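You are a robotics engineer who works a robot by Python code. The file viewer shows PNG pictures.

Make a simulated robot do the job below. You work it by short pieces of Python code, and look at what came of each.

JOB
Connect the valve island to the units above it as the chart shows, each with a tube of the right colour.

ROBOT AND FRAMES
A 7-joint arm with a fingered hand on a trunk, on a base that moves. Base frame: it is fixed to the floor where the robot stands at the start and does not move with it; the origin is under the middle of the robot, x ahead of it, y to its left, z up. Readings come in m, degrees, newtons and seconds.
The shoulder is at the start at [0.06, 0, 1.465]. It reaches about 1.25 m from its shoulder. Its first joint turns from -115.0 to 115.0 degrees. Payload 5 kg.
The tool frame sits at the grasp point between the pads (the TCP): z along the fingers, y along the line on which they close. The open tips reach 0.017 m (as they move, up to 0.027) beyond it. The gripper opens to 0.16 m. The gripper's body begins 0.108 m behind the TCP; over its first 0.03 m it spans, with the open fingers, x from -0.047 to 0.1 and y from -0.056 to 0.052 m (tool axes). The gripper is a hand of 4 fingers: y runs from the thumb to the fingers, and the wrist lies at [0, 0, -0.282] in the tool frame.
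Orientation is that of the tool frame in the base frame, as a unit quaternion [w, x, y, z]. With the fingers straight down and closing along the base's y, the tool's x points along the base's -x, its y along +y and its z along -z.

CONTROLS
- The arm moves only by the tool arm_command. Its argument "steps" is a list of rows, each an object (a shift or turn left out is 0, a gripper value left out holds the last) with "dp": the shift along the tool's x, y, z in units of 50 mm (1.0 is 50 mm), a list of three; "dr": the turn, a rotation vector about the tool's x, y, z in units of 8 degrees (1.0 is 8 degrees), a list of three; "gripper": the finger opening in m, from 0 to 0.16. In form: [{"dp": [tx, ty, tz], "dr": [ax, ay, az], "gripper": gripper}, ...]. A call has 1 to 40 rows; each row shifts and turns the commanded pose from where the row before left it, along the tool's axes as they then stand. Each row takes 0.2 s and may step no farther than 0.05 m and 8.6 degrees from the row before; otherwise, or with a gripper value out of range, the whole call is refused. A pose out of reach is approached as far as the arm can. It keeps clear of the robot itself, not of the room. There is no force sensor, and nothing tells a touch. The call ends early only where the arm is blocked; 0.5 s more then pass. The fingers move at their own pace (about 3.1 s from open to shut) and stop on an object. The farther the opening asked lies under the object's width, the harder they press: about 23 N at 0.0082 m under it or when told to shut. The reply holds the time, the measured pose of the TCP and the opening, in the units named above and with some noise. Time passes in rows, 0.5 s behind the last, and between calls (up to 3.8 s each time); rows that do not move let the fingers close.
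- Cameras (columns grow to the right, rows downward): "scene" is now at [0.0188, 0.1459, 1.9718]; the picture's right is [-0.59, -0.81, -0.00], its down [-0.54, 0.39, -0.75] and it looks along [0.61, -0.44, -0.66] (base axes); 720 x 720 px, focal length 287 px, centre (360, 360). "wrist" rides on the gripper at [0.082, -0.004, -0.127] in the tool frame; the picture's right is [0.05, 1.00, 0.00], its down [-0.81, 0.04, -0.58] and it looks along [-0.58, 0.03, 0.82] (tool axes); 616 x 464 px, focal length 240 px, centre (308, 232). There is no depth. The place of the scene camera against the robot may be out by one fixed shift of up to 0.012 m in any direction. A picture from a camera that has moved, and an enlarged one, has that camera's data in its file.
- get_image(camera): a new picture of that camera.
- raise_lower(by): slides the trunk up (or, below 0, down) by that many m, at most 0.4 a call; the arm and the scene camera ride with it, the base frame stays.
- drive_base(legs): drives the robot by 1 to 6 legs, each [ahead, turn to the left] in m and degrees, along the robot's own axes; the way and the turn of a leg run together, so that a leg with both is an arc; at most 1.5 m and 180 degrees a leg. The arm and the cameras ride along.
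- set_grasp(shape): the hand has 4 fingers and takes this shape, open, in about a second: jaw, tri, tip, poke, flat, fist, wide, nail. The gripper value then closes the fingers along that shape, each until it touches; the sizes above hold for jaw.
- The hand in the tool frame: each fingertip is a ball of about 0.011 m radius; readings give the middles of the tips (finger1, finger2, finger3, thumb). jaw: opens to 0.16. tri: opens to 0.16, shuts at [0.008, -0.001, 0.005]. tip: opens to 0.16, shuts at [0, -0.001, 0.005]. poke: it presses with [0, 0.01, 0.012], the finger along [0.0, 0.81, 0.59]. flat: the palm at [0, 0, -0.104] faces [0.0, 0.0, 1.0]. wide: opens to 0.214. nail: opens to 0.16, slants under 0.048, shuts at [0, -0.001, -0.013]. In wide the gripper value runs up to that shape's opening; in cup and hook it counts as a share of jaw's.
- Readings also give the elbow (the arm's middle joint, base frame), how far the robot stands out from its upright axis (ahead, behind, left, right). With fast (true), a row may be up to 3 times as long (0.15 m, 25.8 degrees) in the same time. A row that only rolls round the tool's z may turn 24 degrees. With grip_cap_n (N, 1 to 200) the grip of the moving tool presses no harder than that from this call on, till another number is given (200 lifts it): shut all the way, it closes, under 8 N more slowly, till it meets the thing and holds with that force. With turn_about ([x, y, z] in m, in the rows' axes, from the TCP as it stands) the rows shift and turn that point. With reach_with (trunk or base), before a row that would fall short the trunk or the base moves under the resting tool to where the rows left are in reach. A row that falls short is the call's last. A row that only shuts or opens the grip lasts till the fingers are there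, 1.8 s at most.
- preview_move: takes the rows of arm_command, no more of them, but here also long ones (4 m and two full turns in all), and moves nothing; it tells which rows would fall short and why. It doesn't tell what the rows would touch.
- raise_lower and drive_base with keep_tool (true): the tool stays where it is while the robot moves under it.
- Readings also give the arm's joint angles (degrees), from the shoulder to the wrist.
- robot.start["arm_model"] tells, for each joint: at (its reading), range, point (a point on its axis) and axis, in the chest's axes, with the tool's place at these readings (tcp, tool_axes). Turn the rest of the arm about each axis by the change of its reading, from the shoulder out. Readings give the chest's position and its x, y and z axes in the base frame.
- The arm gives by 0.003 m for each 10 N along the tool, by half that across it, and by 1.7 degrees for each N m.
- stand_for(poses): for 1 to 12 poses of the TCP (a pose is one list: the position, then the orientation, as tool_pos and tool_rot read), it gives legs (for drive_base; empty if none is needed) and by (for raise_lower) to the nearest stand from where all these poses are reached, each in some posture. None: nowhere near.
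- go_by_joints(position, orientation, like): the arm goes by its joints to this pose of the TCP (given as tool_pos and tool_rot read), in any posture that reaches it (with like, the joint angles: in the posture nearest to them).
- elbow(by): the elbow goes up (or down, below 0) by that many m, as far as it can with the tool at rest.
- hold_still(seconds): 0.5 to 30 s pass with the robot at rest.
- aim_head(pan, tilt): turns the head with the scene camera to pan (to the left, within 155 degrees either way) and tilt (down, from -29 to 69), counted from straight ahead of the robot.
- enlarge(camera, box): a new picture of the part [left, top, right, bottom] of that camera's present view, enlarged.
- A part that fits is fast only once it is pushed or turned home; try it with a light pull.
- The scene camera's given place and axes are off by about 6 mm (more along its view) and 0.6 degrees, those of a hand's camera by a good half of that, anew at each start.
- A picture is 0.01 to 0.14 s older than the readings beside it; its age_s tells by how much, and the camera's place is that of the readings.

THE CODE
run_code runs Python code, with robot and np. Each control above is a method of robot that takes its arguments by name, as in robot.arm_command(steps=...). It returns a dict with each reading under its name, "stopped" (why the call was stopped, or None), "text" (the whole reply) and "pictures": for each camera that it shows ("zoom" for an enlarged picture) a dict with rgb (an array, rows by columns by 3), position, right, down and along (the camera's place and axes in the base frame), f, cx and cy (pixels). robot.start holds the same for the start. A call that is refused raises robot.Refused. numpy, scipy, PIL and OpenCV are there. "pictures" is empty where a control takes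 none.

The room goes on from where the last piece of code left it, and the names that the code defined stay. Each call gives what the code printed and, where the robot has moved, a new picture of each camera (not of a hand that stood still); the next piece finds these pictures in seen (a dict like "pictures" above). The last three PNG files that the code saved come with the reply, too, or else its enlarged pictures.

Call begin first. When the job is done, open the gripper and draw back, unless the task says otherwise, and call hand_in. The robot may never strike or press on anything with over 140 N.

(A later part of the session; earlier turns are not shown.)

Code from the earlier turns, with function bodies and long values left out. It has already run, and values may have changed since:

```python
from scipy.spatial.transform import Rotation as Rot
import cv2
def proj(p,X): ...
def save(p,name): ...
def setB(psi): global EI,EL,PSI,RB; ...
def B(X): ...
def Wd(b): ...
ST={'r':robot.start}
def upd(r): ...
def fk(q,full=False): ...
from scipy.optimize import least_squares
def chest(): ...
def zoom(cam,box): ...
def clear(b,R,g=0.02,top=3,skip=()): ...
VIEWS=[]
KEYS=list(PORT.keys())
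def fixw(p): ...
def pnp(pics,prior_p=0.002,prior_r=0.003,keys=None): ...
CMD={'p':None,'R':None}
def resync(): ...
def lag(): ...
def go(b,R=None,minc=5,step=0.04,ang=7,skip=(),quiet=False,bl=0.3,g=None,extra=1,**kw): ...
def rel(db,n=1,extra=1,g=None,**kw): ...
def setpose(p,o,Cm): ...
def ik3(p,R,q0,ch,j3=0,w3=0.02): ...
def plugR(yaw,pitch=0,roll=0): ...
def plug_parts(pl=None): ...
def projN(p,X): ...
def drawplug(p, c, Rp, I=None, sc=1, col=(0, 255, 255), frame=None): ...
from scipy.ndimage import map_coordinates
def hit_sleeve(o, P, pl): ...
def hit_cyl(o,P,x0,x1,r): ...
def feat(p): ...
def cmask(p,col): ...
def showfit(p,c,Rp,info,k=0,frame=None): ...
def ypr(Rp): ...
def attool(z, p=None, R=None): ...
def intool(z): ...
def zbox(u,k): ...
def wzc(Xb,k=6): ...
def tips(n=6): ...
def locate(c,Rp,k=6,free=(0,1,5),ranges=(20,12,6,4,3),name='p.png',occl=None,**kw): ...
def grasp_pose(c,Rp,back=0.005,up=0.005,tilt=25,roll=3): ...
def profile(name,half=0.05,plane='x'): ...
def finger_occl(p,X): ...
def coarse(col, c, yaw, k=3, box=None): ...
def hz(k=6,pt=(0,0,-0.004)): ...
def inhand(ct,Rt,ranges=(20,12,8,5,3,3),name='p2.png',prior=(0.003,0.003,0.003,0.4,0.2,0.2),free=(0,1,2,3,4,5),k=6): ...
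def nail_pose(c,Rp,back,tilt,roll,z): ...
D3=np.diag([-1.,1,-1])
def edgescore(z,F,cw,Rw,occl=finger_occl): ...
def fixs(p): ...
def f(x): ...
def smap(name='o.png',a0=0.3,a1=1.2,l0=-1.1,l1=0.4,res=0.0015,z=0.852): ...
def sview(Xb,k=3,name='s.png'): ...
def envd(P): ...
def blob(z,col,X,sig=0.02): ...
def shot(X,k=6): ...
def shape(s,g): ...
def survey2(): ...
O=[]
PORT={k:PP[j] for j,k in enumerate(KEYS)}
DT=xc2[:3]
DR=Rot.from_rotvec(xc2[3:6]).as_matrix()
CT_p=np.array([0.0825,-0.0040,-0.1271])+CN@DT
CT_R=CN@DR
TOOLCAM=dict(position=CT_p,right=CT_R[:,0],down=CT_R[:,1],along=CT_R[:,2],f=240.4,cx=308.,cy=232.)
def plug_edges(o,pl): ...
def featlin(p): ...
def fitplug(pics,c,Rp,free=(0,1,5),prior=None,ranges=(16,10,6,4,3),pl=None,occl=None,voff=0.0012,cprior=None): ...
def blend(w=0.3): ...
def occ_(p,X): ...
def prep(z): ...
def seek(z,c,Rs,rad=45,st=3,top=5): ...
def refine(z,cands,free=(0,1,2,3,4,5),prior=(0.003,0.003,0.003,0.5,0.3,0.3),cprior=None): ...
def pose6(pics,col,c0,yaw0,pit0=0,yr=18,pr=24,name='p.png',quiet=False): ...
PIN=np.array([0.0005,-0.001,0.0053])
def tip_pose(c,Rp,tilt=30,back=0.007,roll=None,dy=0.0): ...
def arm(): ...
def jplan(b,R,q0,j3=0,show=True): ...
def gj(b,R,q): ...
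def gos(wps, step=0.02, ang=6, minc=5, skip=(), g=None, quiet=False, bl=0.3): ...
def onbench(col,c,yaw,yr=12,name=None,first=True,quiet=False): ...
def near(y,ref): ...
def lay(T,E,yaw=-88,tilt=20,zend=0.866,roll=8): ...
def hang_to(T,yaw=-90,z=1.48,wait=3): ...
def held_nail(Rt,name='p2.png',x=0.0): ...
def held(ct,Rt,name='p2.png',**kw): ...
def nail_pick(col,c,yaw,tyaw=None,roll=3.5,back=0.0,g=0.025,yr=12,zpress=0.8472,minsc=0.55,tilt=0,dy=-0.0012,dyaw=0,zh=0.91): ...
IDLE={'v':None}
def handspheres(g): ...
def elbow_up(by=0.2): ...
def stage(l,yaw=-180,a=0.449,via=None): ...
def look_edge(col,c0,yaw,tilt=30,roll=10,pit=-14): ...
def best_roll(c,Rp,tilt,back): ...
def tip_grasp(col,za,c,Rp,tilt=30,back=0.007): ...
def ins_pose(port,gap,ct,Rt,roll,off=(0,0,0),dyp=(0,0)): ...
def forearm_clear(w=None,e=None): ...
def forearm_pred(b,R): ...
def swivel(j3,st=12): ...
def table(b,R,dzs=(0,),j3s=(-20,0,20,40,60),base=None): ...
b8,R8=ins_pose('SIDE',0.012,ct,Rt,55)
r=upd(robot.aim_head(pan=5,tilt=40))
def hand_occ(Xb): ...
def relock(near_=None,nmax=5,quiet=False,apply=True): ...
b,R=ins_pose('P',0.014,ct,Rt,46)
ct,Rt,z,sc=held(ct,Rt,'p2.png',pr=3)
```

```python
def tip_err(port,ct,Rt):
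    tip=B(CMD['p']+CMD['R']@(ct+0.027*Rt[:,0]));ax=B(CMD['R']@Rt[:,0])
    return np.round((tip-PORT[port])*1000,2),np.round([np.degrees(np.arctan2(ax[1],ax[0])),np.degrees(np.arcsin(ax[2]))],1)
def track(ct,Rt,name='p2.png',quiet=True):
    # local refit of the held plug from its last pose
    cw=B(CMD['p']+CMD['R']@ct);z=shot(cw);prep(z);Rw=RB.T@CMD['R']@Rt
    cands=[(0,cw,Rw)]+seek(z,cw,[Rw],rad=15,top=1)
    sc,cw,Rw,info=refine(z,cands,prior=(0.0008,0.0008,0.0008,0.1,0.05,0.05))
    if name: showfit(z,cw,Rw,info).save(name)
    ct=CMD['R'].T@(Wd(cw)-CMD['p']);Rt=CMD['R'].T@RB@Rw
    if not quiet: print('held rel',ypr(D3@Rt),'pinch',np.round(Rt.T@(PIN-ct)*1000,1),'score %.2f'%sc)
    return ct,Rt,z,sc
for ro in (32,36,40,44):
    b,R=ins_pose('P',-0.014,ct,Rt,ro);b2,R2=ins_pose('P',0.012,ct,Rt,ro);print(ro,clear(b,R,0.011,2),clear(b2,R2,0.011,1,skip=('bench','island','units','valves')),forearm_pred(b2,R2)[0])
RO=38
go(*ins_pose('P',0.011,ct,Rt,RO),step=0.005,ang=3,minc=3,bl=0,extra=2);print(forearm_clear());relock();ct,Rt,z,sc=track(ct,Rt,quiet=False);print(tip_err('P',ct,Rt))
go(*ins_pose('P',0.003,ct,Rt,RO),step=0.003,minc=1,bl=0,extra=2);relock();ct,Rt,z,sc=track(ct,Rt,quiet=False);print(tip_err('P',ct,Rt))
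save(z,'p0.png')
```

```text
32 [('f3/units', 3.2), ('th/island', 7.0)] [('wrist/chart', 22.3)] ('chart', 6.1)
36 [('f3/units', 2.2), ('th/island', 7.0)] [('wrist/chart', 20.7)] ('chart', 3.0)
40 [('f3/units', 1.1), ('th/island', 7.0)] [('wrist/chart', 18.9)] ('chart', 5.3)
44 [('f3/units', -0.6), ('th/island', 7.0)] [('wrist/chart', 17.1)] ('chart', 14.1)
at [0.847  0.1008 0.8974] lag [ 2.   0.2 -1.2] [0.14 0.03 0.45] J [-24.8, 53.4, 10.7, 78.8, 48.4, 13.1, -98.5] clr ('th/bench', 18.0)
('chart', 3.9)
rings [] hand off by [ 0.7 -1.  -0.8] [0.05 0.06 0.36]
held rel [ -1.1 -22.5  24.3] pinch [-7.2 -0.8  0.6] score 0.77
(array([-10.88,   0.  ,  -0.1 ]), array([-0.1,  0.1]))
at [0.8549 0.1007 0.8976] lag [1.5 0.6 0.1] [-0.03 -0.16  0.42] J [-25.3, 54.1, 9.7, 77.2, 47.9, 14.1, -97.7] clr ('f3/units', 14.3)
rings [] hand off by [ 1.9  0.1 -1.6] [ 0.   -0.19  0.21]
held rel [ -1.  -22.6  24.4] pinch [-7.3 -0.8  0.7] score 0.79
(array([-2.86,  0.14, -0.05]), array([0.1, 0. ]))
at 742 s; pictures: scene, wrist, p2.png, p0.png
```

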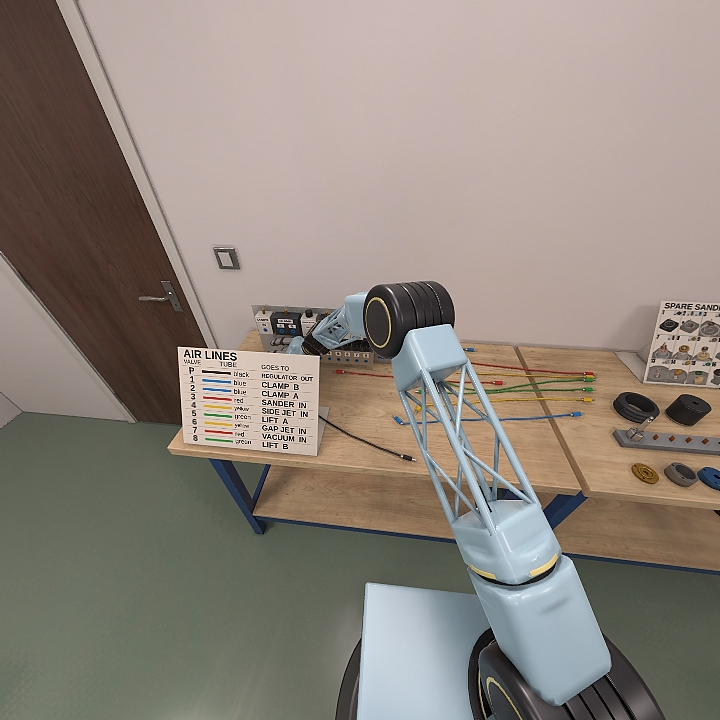

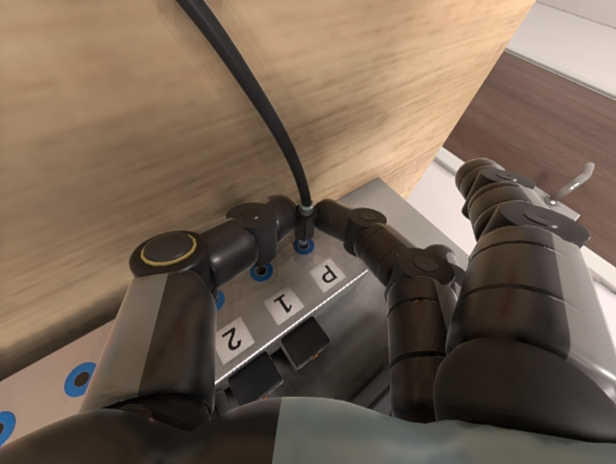

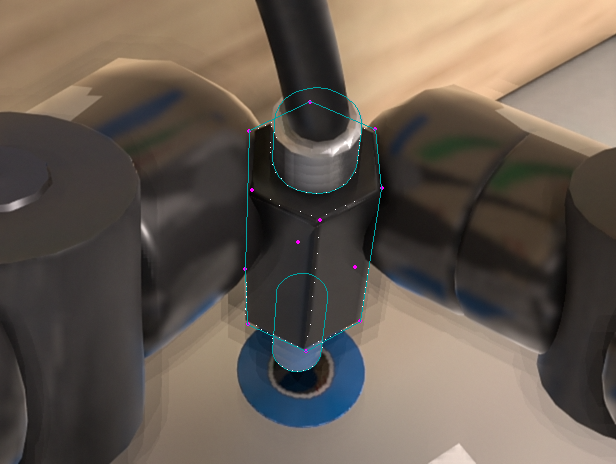

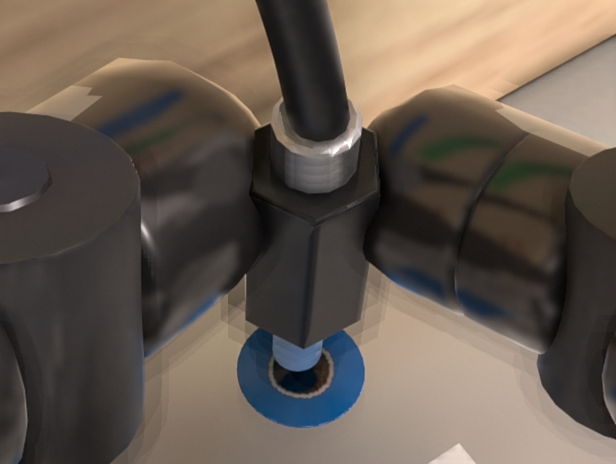

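```python
dd=[sz*((VIEWS[vi]['C']@DR).T@(Wd(PORT[KEYS[j]])-VIEWS[vi]['pos']-VIEWS[vi]['C']@DT))[2] for vi,j,xy,sz in O if np.linalg.norm(xy)<0.15]
print(np.median(dd),np.std(dd),len(dd));RR=0.0075
def blueness(z):
    if '_B' not in z:
        im=cv2.GaussianBlur(np.asarray(z['rgb']).astype(np.float32),(0,0),0.7);z['_B']=(im[...,2]-im[...,0])/(im.sum(2)+30);z['_R']=im[...,0]
    return z['_B']
def ringfit(pics,keys,o0,C0,pp=0.001,pr=0.0012,RR_=None,freeR=False):
    an=np.radians(np.arange(0,360,6));circ=np.stack([0*an,np.cos(an),np.sin(an)],1);x=np.zeros(7);Rr=RR_ or RR
    def cam(z,x): return setpose(z,o0+x[:3],Rot.from_rotvec(x[3:6]).as_matrix()@C0)
    for rg in (22,12,5,3):
        M=[]
        for z in pics:
            Bm=blueness(z);H,W=Bm.shape;p=cam(z,x)
            for k in keys:
                X=PORT[k]+(Rr+x[6])*circ;u=projN(p,Wd(X));uc=proj(p,Wd(PORT[k]))
                t=np.roll(u,-1,0)-np.roll(u,1,0);n=np.stack([-t[:,1],t[:,0]],1);n/=np.linalg.norm(n,axis=1)[:,None];n*=np.sign(((u-uc)*n).sum(1))[:,None]
                ok=(u[:,0]>8)&(u[:,1]>8)&(u[:,0]<W-8)&(u[:,1]<H-8)
                if not ok.any(): continue
                rr=rg*z['f']/1442;s=np.arange(-rr-3,rr+3.01,0.5);xy=u[:,None]+n[:,None]*s[None,:,None]-0.5
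                G=map_coordinates(Bm,[xy[...,1],xy[...,0]],order=1,mode='nearest')
                ins=G[:,:-12];out=G[:,12:];g=(G[:,4:-8]-G[:,8:-4])*((ins>0.12)&(out<0.06));ss=s[6:-6]
                j=np.argmax(g*np.exp(-0.5*(ss/rr)**2),1);ii=np.arange(len(j));ok&=g[ii,j]>0.04
                w=np.maximum(g-0.5*g[ii,j][:,None],0)*(np.abs(ss[None]-ss[j][:,None])<2.1)+1e-12
                q=u+n*((w*ss).sum(1)/w.sum(1))[:,None]
                if ok.sum()>=10: M.append((z,k,circ[ok],q[ok],n[ok]))
        if not M: return None
        def res(x): return [((projN(cam(z,x),Wd(PORT[k]+(Rr+x[6])*cc))-q)*n).sum(1)*1442/z['f'] for z,k,cc,q,n in M]
        fs=max(0.7,rg/5)
        def f(x):
            r=np.concatenate(res(x));r=np.sign(r)*fs*np.sqrt(np.log1p((r/fs)**2))
            return np.r_[r*0.5,x[:3]/pp,x[3:6]/pr,x[6]/(0.001 if freeR else 0.00004)]
        x=least_squares(f,x,x_scale=0.001,max_nfev=20).x
    cnt={}
    for (z,k,*_),r in zip(M,res(x)): cnt[k]=max(cnt.get(k,0),int((np.abs(r)<1).sum()))
    return o0+x[:3],Rot.from_rotvec(x[3:6]).as_matrix()@C0,cnt,x
def relock(nmax=4,quiet=False,apply=True,extra=None,**kw):
    cam=attool(dict(TOOLCAM));P=np.array([PORT[k] for k in KEYS]);U=projN(cam,Wd(P))
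    dep=(Wd(P)-cam['position'])@cam['along']
    vis=np.mean([~hand_occ(P+0.007*np.array([0,np.cos(a),np.sin(a)])) for a in np.arange(8)*np.pi/4],0)
    ok=(dep>0.05)&(U[:,0]>15)&(U[:,0]<600)&(U[:,1]>12)&(U[:,1]<395)&(vis>0.3)
    order=[i for i in np.argsort(np.linalg.norm(P-B(CMD['p']),axis=1)) if ok[i]]
    pics=[];cov=set()
    for i in order:
        if i in cov or len(pics)>=nmax: continue
        bx=zbox(U[i],5);pics.append(zoom('wrist',bx))
        cov|={j for j in order if bx[0]+12<U[j,0]<bx[2]-12 and bx[1]+12<U[j,1]<bx[3]-12}
    if not pics: print('no rings in view');return None
    p=fixw(pics[0]);C0=np.array([p['right'],p['down'],p['along']]).T;o0=0.5*p['position']+0.5*cam['position']
    r=ringfit(pics,[KEYS[i] for i in order],o0,C0,**kw)
    if r is None or sum(r[2].values())<20: print('no ring fit');return None
    o,Cm,cnt,x=r;R=Cm@CT_R.T;p=o-R@CT_p;d=B(p-CMD['p'])
    if not quiet: print('rings',cnt,'hand off by',np.round(d*1000,1),np.round(np.degrees(B(Rot.from_matrix(R@CMD['R'].T).as_rotvec())),2),'dR %.2f'%(x[6]*1000))
    if apply: CMD['p'],CMD['R']=p,R
    return p,R,d
relock(apply=False,freeR=True);relock(apply=False)
```

```text
0.01574888336655322 0.00046203908987741337 17
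rings {'P': 47, '1': 39, '2': 20} hand off by [ 1.7  0.2 -1.7] [-0.   -0.18  0.2 ] dR 0.38
rings {'P': 19, '1': 15, '2': 14} hand off by [ 0.9  0.  -1.8] [-0.   -0.17  0.2 ] dR 0.06
at 742 s; pictures: 830_zoom.png, 831_zoom.png, 832_zoom.png
```

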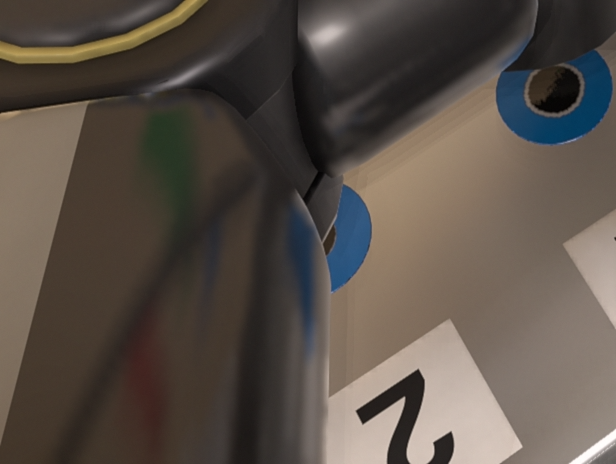

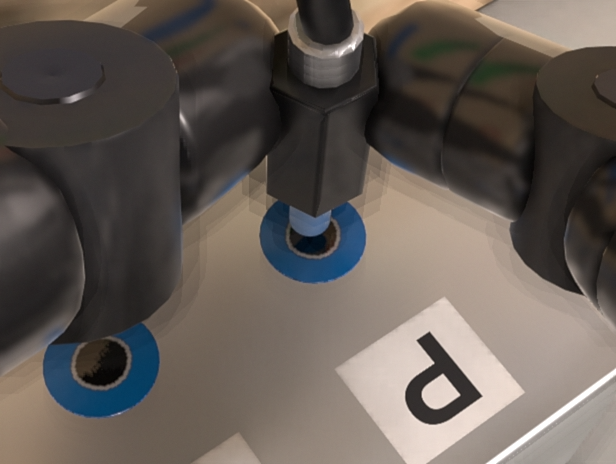

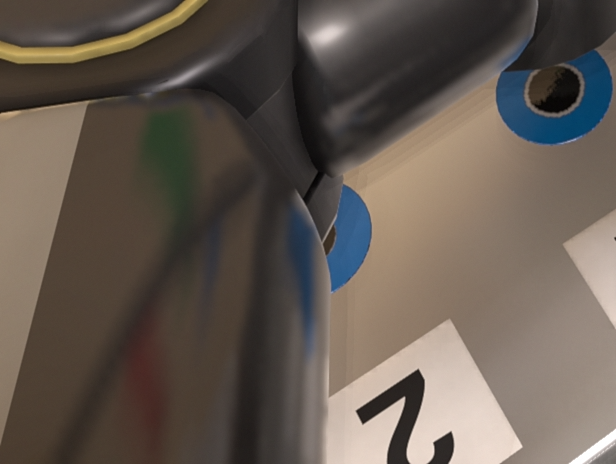

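```python
import inspect
RR=0.00788
r=relock(apply=False)
r=relock(apply=False)
r=relock()
ct,Rt,z,sc=track(ct,Rt,'p2.png',quiet=False)
print(tip_err('P',ct,Rt))
print(forearm_clear(), ST['r']['joint angles'])
```

```text
rings {'P': 47, '1': 39, '2': 20} hand off by [ 1.7  0.2 -1.7] [-0.   -0.18  0.2 ] dR 0.00
rings {'P': 47, '1': 39, '2': 20} hand off by [ 1.7  0.2 -1.7] [-0.   -0.18  0.2 ] dR 0.00
rings {'P': 47, '1': 39, '2': 20} hand off by [ 1.7  0.2 -1.7] [-0.   -0.18  0.2 ] dR 0.00
held rel [ -1.  -22.6  24.5] pinch [-7.4 -0.7  0.7] score 0.79
(array([-1.11,  0.44, -1.67]), array([0.3, 0.2]))
('chart', 8.9) [-25.3, 54.1, 9.7, 77.2, 47.9, 14.1, -97.7]
at 742 s; pictures: p2.png
```

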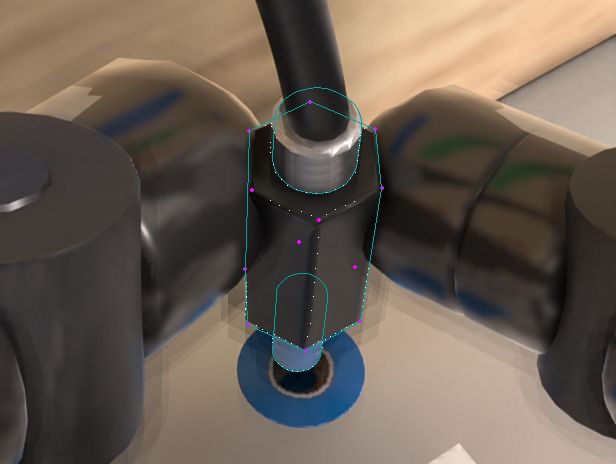

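```python
e,ang=tip_err('P',ct,Rt)
rel([-0.0005,-e[1]/1000,-e[2]/1000],n=1,extra=3)
r=relock()
ct,Rt,z,sc=track(ct,Rt,'p2.png',quiet=False)
print(tip_err('P',ct,Rt),lag(),forearm_clear())
```

```text
rings {'P': 43, '1': 32, '2': 16, '4': 42} hand off by [0.6 0.6 1. ] [ 0.04 -0.04  0.07] dR 0.02
held rel [ -1.  -22.5  24.2] pinch [-7.5 -0.7  0.7] score 0.77
(array([-0.96,  0.68,  0.96]), array([0.4, 0.3])) (array([ 1. , -0.4,  2.6]), array([0.05, 0.1 , 0.07])) ('chart', 9.9)
at 743 s; pictures: scene, wrist, p2.png
```

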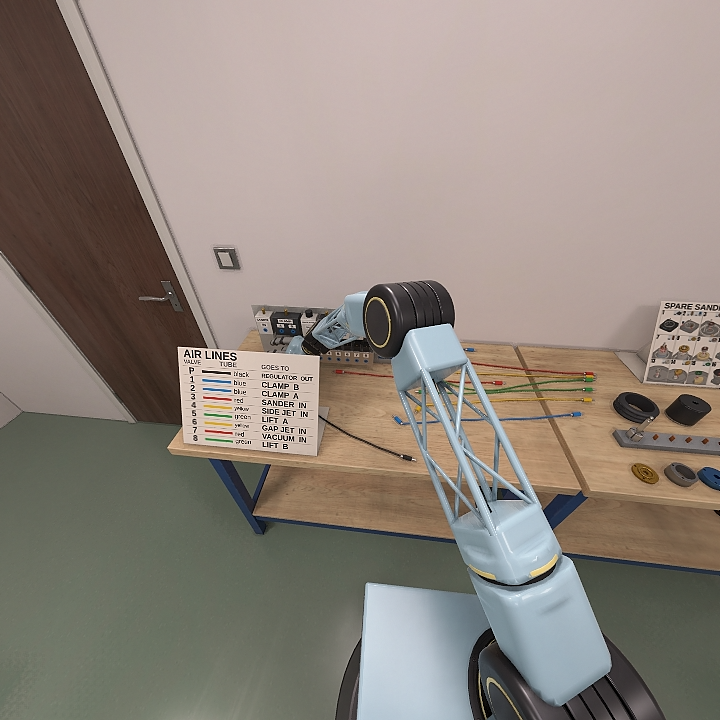

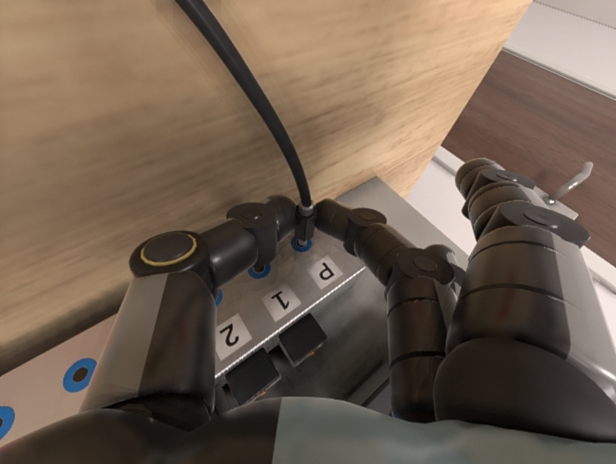

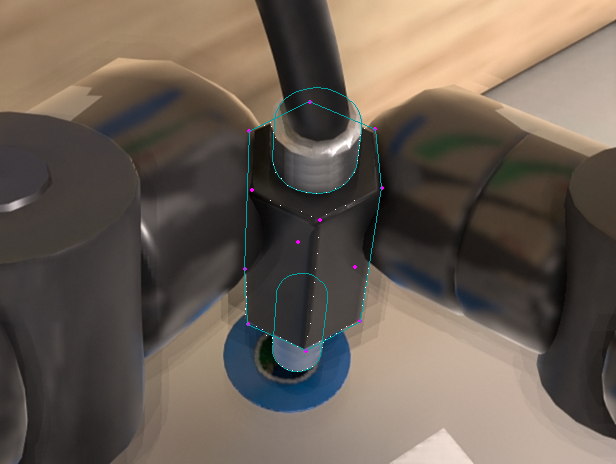

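```python
def step(d,n=1,extra=2,nm=3):
    rel(np.array(d)/1000,n=n,extra=extra)
    r=relock(nmax=nm,quiet=True)
    print('cmd',d,'dev',np.round(r[2]*1000,2),'tip',tip_err('P',ct,Rt),'lag',lag()[0],'J',ST['r']['joint angles'])
step([-2,0,0])
step([0,0,0])
step([0,0,0])
e,ang=tip_err('P',ct,Rt)
step([0,-e[1],-e[2]])
step([0,0,0])
```

```text
cmd [-2, 0, 0] dev [ 0.32 -0.99 -0.27] tip (array([-2.64, -0.3 ,  0.63]), array([0.4, 0.2])) lag [ 0.4 -0.  -0.6] J [-25.1, 53.8, 9.9, 77.6, 47.9, 13.9, -97.7]
cmd [0, 0, 0] dev [-0.12 -0.04 -0.09] tip (array([-2.76, -0.32,  0.53]), array([0.4, 0.2])) lag [ 0.4  0.1 -0.6] J [-25.1, 53.8, 9.9, 77.6, 47.9, 14.0, -97.7]
cmd [0, 0, 0] dev [-0.01 -0.    0.01] tip (array([-2.77, -0.33,  0.54]), array([0.4, 0.2])) lag [ 0.4  0.1 -0.6] J [-25.1, 53.8, 9.9, 77.6, 47.9, 14.0, -97.7]
cmd [0, np.float64(0.33), np.float64(-0.54)] dev [-0.78 -0.14  0.22] tip (array([-3.55, -0.15,  0.18]), array([0.4, 0.1])) lag [ 0.8 -1.2  1.1] J [-25.1, 53.7, 10.0, 77.8, 47.9, 13.8, -97.8]
cmd [0, 0, 0] dev [-0.13 -0.01 -0.04] tip (array([-3.68, -0.17,  0.14]), array([0.4, 0.1])) lag [ 1.  -1.2  1.2] J [-25.1, 53.7, 10.0, 77.8, 47.9, 13.8, -97.7]
at 746 s; pictures: scene, wrist, 861_zoom.png, 863_zoom.png, 864_zoom.png
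```

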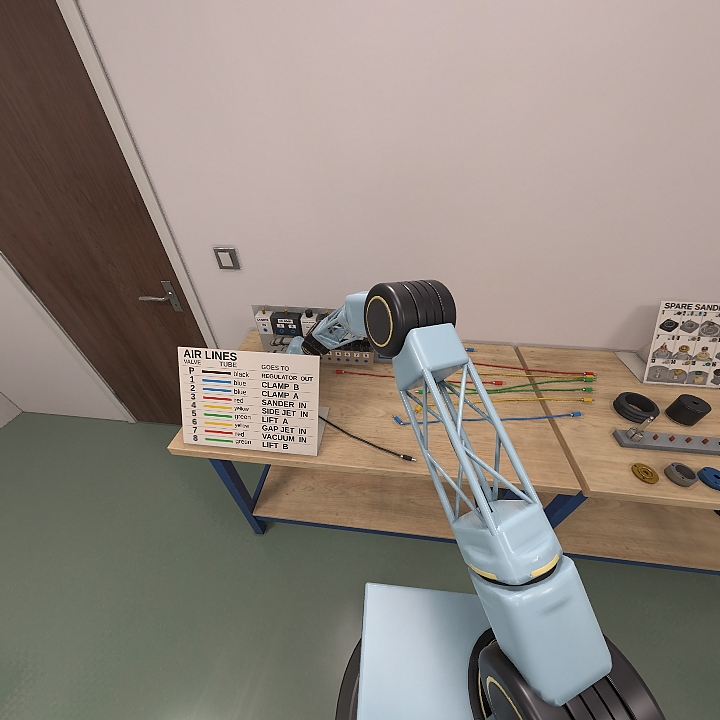

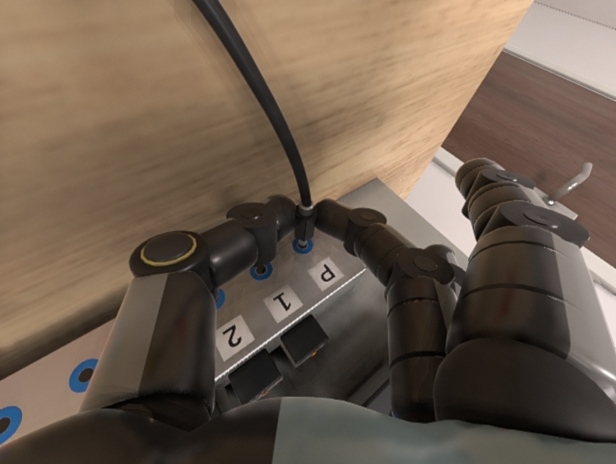

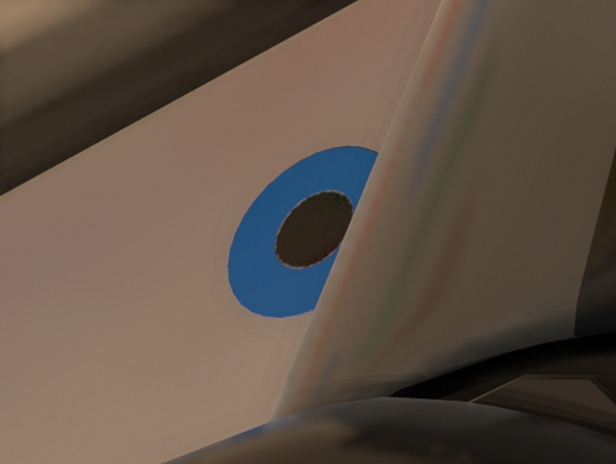

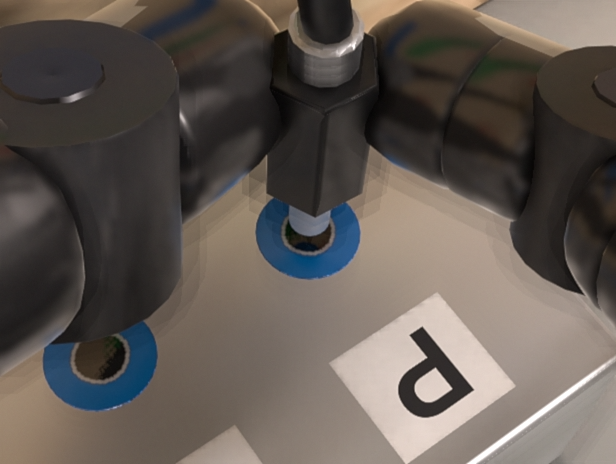

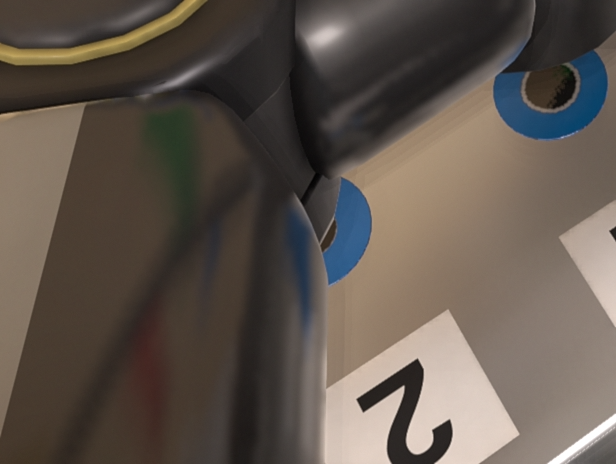

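```python
step([6.7,0.1,-0.1],n=3)
ct,Rt,z,sc=track(ct,Rt,'p2.png',quiet=False)
print(tip_err('P',ct,Rt),forearm_clear())
```

```text
cmd [6.7, 0.1, -0.1] dev [-0.62  0.45  0.44] tip (array([2.41, 0.42, 0.54]), array([0.4, 0.2])) lag [ 0.1 -0.1 -0.5] J [-25.4, 54.2, 9.3, 76.6, 47.5, 14.7, -97.1]
held rel [ -1.  -22.5  24. ] pinch [-7.5 -0.7  0.8] score 0.78
(array([2.49, 0.44, 0.52]), array([0.4, 0.2])) ('chart', 12.6)
at 748 s; pictures: scene, wrist, p2.png
```

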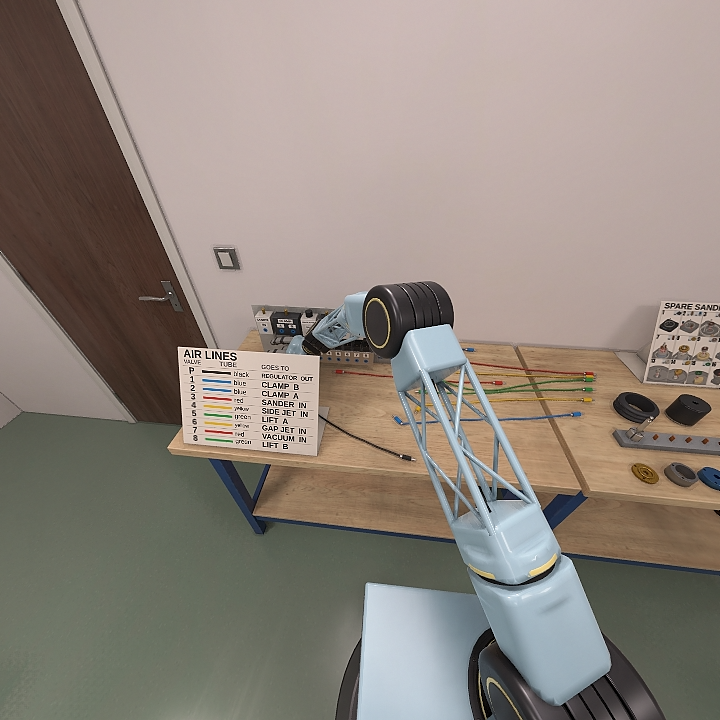

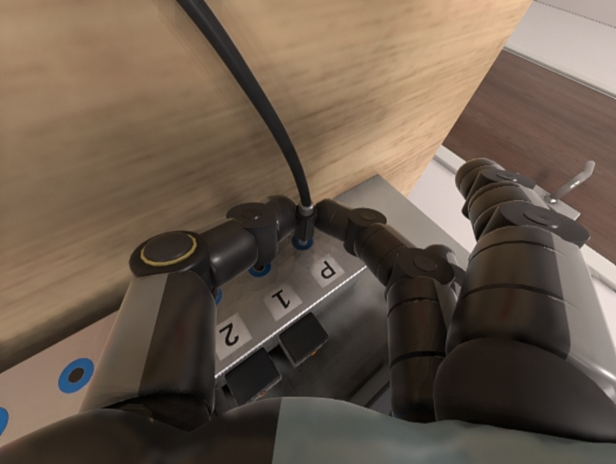

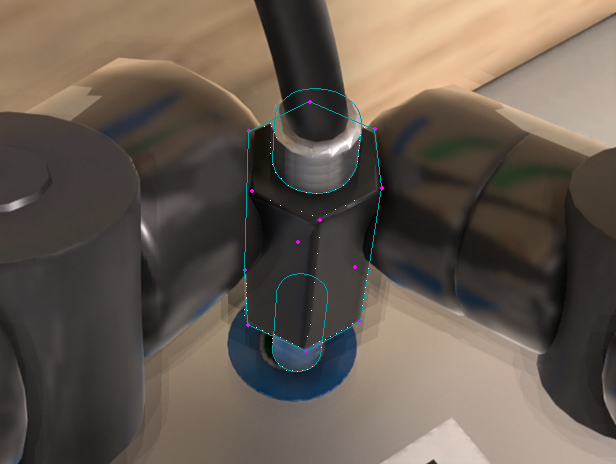

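```python
def pstep(port,da,fix=0.7,n=3,name='p2.png'):
    global ct,Rt
    e,ang=tip_err(port,ct,Rt)
    rel(np.array([da,-fix*e[1],-fix*e[2]])/1000,n=n,extra=2)
    r=relock(nmax=3,quiet=True)
    ct,Rt,z,sc=track(ct,Rt,name,quiet=True)
    print('push',da,'dev',None if r is None else np.round(r[2]*1000,2),'tip',tip_err(port,ct,Rt),'rel',ypr(D3@Rt),'pinch',np.round(Rt.T@(PIN-ct)*1000,1),'sc %.2f'%sc,'lag',lag()[0],'op',ST['r']['opening'])
pstep('P',5)
pstep('P',4)
print(clear(B(CMD['p']),CMD['R'],0.012,top=5))
```

```text
push 5 dev [-1.33  0.85 -0.7 ] tip (array([ 6.26,  0.8 , -0.84]), array([ 0. , -0.1])) rel [ -1.5 -22.4  25.1] pinch [-7.6 -0.6  0.9] sc 0.75 lag [0.6 0.2 0.9] op 0.0096
push 4 dev [0.   0.06 0.07] tip (array([10.53,  0.11, -1.  ]), array([-0.4, -1. ])) rel [ -2.4 -22.8  22.5] pinch [-7.9 -0.5  1. ] sc 0.66 lag [ 1.1 -0.2  0.1] op 0.0096
[('f3/units', 4.7), ('th/island', 11.2), ('f2/island', 12.3), ('th/bench', 23.2), ('palm/units', 25.5)]
at 750 s; pictures: scene, wrist, p2.png
```

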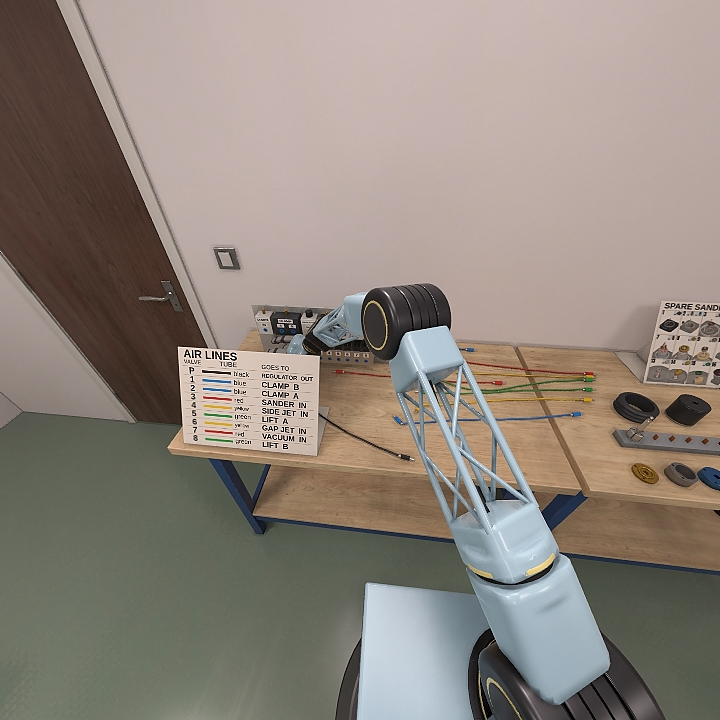

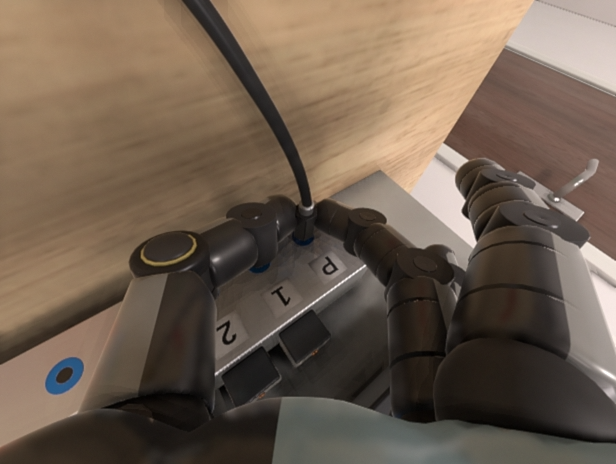

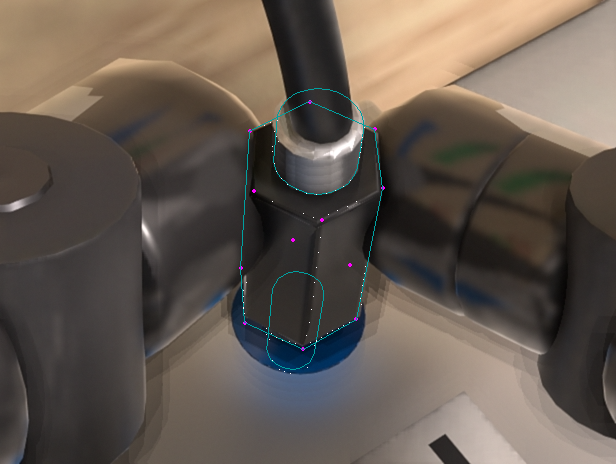

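```python
pstep('P',3,fix=0.4)
pstep('P',2,fix=0.0)
print(clear(B(CMD['p']),CMD['R'],0.012,top=5))
```

```text
push 3 dev [-1.79  0.26 -0.85] tip (array([11.84,  0.29, -1.09]), array([-0.8, -0.2])) rel [ -2.3 -21.9  23.6] pinch [-8.  -0.4  1.3] sc 0.68 lag [ 0.  -1.2 -0.1] op 0.0096
push 2 dev [-0.52  0.03 -0.09] tip (array([13.08,  0.66, -1.43]), array([-0.3, -0.6])) rel [ -2.1 -22.4  26.1] pinch [-7.8 -0.4  1.3] sc 0.71 lag [0.7 0.7 1.9] op 0.0098
[('f3/units', 3.1), ('th/island', 8.5), ('f2/island', 9.6), ('palm/units', 22.4), ('th/bench', 22.7)]
at 752 s; pictures: scene, wrist, p2.png
```

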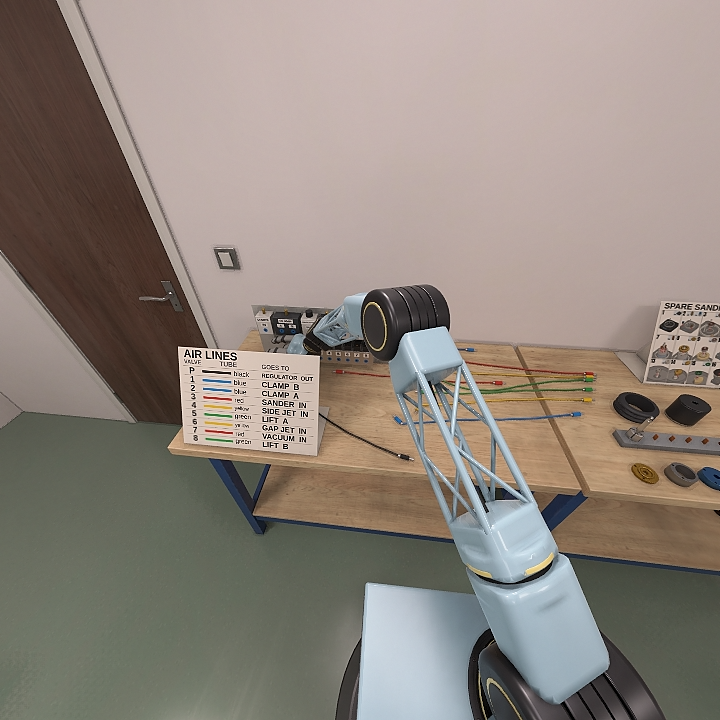

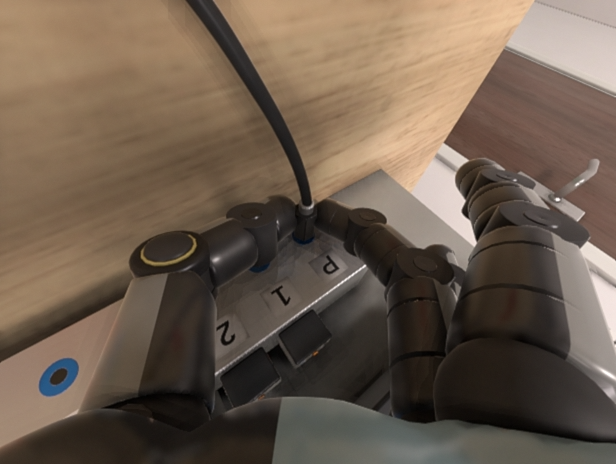

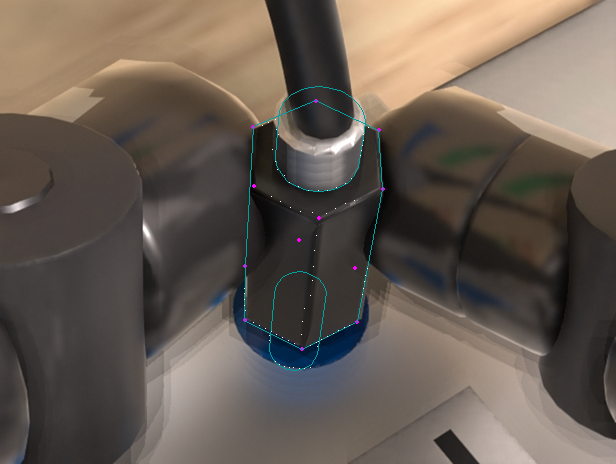

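```python
pstep('P',2,fix=0.0)
print(ST['r']['fingertips'])
pstep('P',1.5,fix=0.0)
print(ST['r']['fingertips'])
print(clear(B(CMD['p']),CMD['R'],0.012,top=5))
```

```text
push 2 dev [ 0.42  0.16 -0.26] tip (array([15.52,  0.6 , -1.25]), array([-0.6,  0.1])) rel [ -1.9 -21.7  25.6] pinch [-7.8 -0.4  1.3] sc 0.62 lag [ 0.6 -0.7  0.8] op 0.0098
[[0.0304, 0.0953, 0.0036], [-0.0001, 0.0136, 0.0051], [-0.0299, 0.0954, 0.0046], [-0.0006, -0.0155, 0.0031]]
push 1.5 dev [-0.3  -0.09 -0.13] tip (array([16.56,  0.9 , -1.2 ]), array([0.1, 0.3])) rel [ -1.2 -21.9  24.9] pinch [-7.7 -0.5  1.2] sc 0.65 lag [ 0.2 -0.2 -0. ] op 0.0098
[[0.0304, 0.0953, 0.0036], [-0.0001, 0.0136, 0.0051], [-0.0299, 0.0954, 0.0046], [-0.0006, -0.0155, 0.0031]]
[('f3/units', 0.3), ('th/island', 4.9), ('f2/island', 6.0), ('palm/units', 18.8), ('th/bench', 22.3)]
at 754 s; pictures: scene, wrist, p2.png
```

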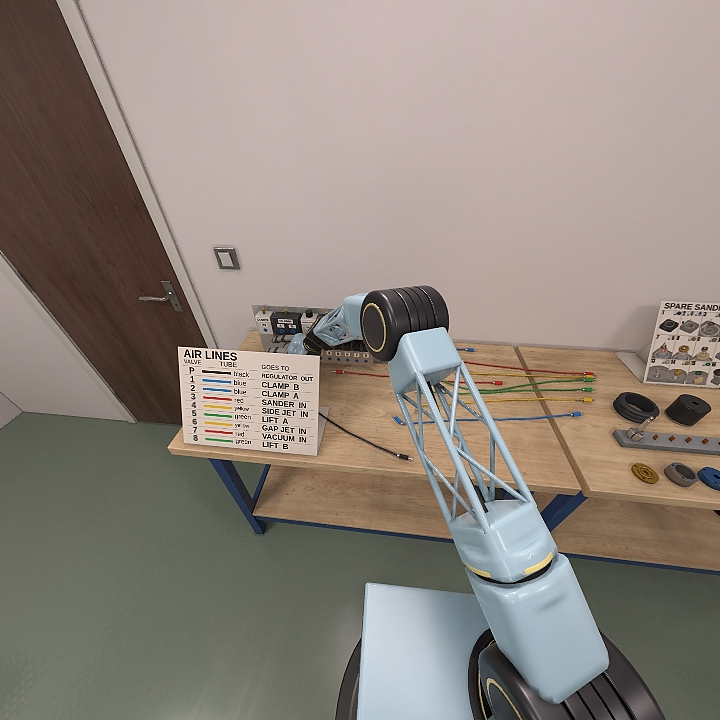

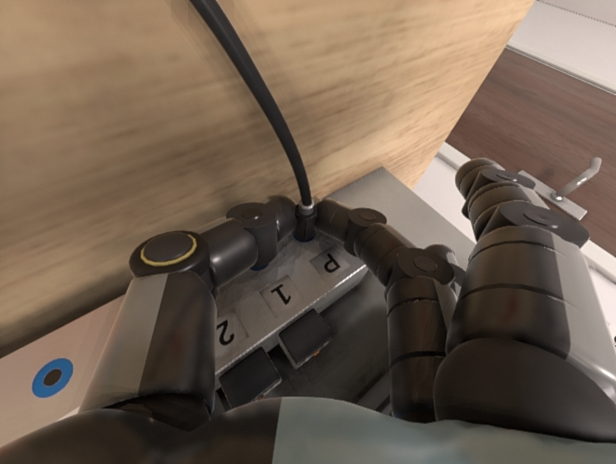

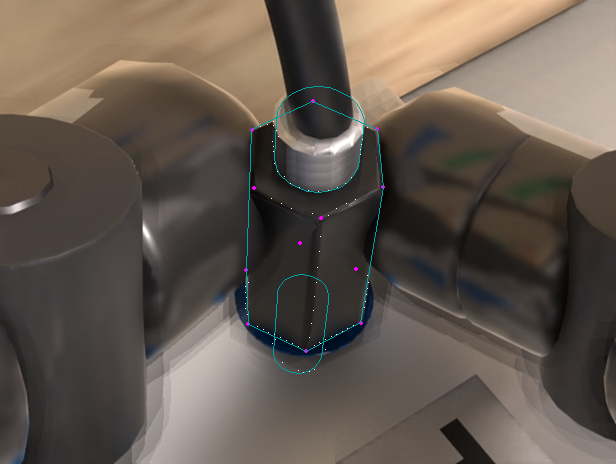

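```python
pstep('P',2,fix=0.0)
print(ST['r']['fingertips'])
```

```text
push 2 dev [-1.01  0.51 -0.41] tip (array([17.44,  0.69, -1.3 ]), array([-1.2,  1. ])) rel [ -1.9 -20.5  23.8] pinch [-7.5 -0.4  1.4] sc 0.63 lag [1.1 0.1 0.6] op 0.0098
[[0.0304, 0.0953, 0.0036], [-0.0001, 0.0136, 0.0051], [-0.0299, 0.0954, 0.0046], [-0.0006, -0.0155, 0.0031]]
at 755 s; pictures: scene, wrist, p2.png
```

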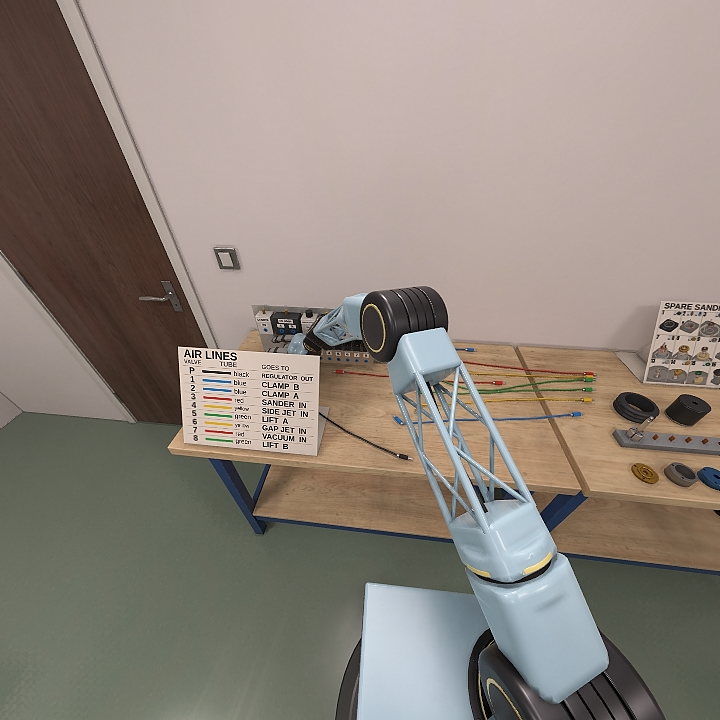

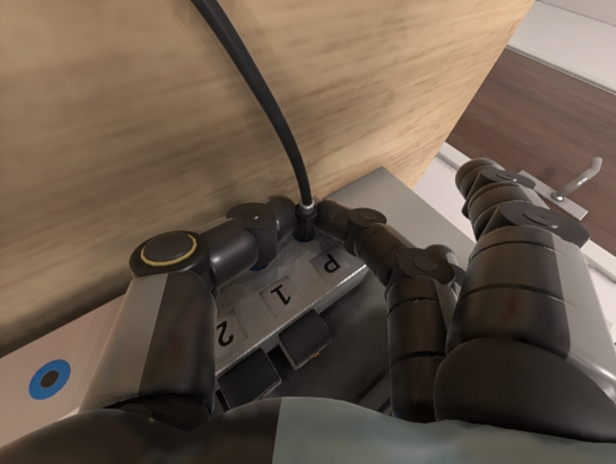

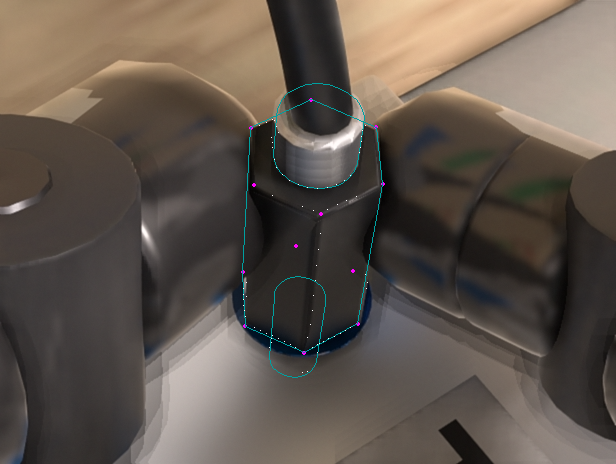

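```python
pstep('P',-3,fix=0.0,name='p1.png')
pstep('P',-3,fix=0.0)
print(ST['r']['fingertips'])
```

```text
push -3 dev [ 2.68 -0.17  0.26] tip (array([16.86, -0.77,  0.86]), array([-2.7,  3.3])) rel [ -1.6 -18.   23.5] pinch [-7.3 -0.7  0.8] sc 0.64 lag [1.  0.1 0.6] op 0.0098
push -3 dev [ 2.64 -0.35  0.36] tip (array([16.27, -0.89,  1.15]), array([-1.9,  2.8])) rel [ -1.2 -19.   24.3] pinch [-7.1 -0.8  0.4] sc 0.65 lag [-0.3  0.3  0.2] op 0.0095
[[0.0304, 0.0953, 0.0036], [-0.0001, 0.0136, 0.0051], [-0.0299, 0.0954, 0.0046], [-0.0006, -0.0155, 0.0031]]
at 758 s; pictures: scene, wrist, p1.png, p2.png
```

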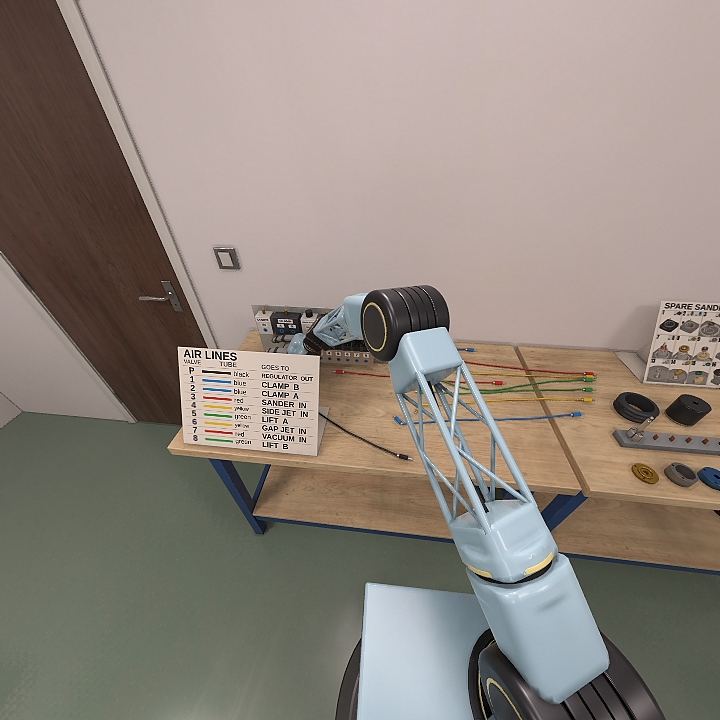

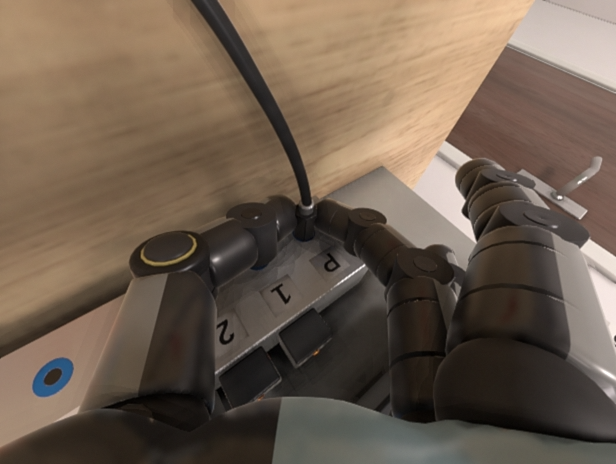

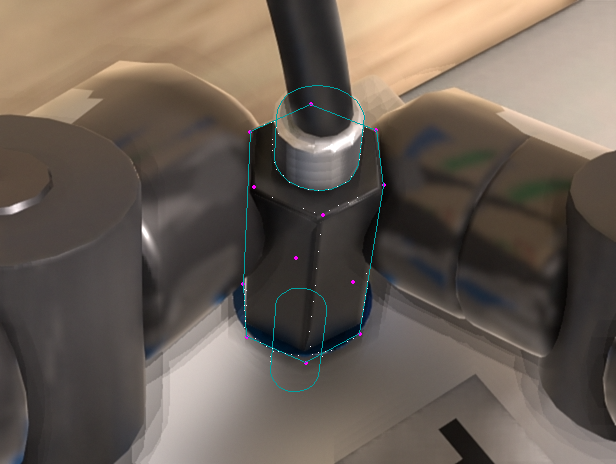

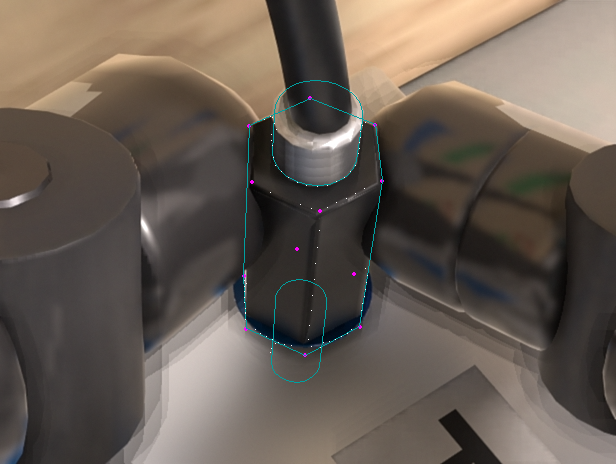

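```python
pstep('P',-1.5,fix=0.0)
print(ST['r']['fingertips'])
print(clear(B(CMD['p']),CMD['R'],0.02,top=5), IDLE, forearm_clear())
```

```text
push -1.5 dev [ 1.16 -0.26  0.02] tip (array([15.82, -0.76,  0.99]), array([-0.9,  2.2])) rel [ -0.9 -20.3  24.3] pinch [-6.9 -0.9  0.2] sc 0.66 lag [-0.4  0.4  0.2] op 0.0094
[[0.0304, 0.0953, 0.0036], [-0.0001, 0.0136, 0.0051], [-0.0299, 0.0954, 0.0046], [-0.0006, -0.0155, 0.0031]]
[('f3/units', -10.7), ('th/island', 4.8), ('f2/island', 6.1), ('palm/units', 19.9), ('th/bench', 20.7)] {'v': None} ('chart', 18.6)
at 759 s; pictures: scene, wrist, p2.png
```

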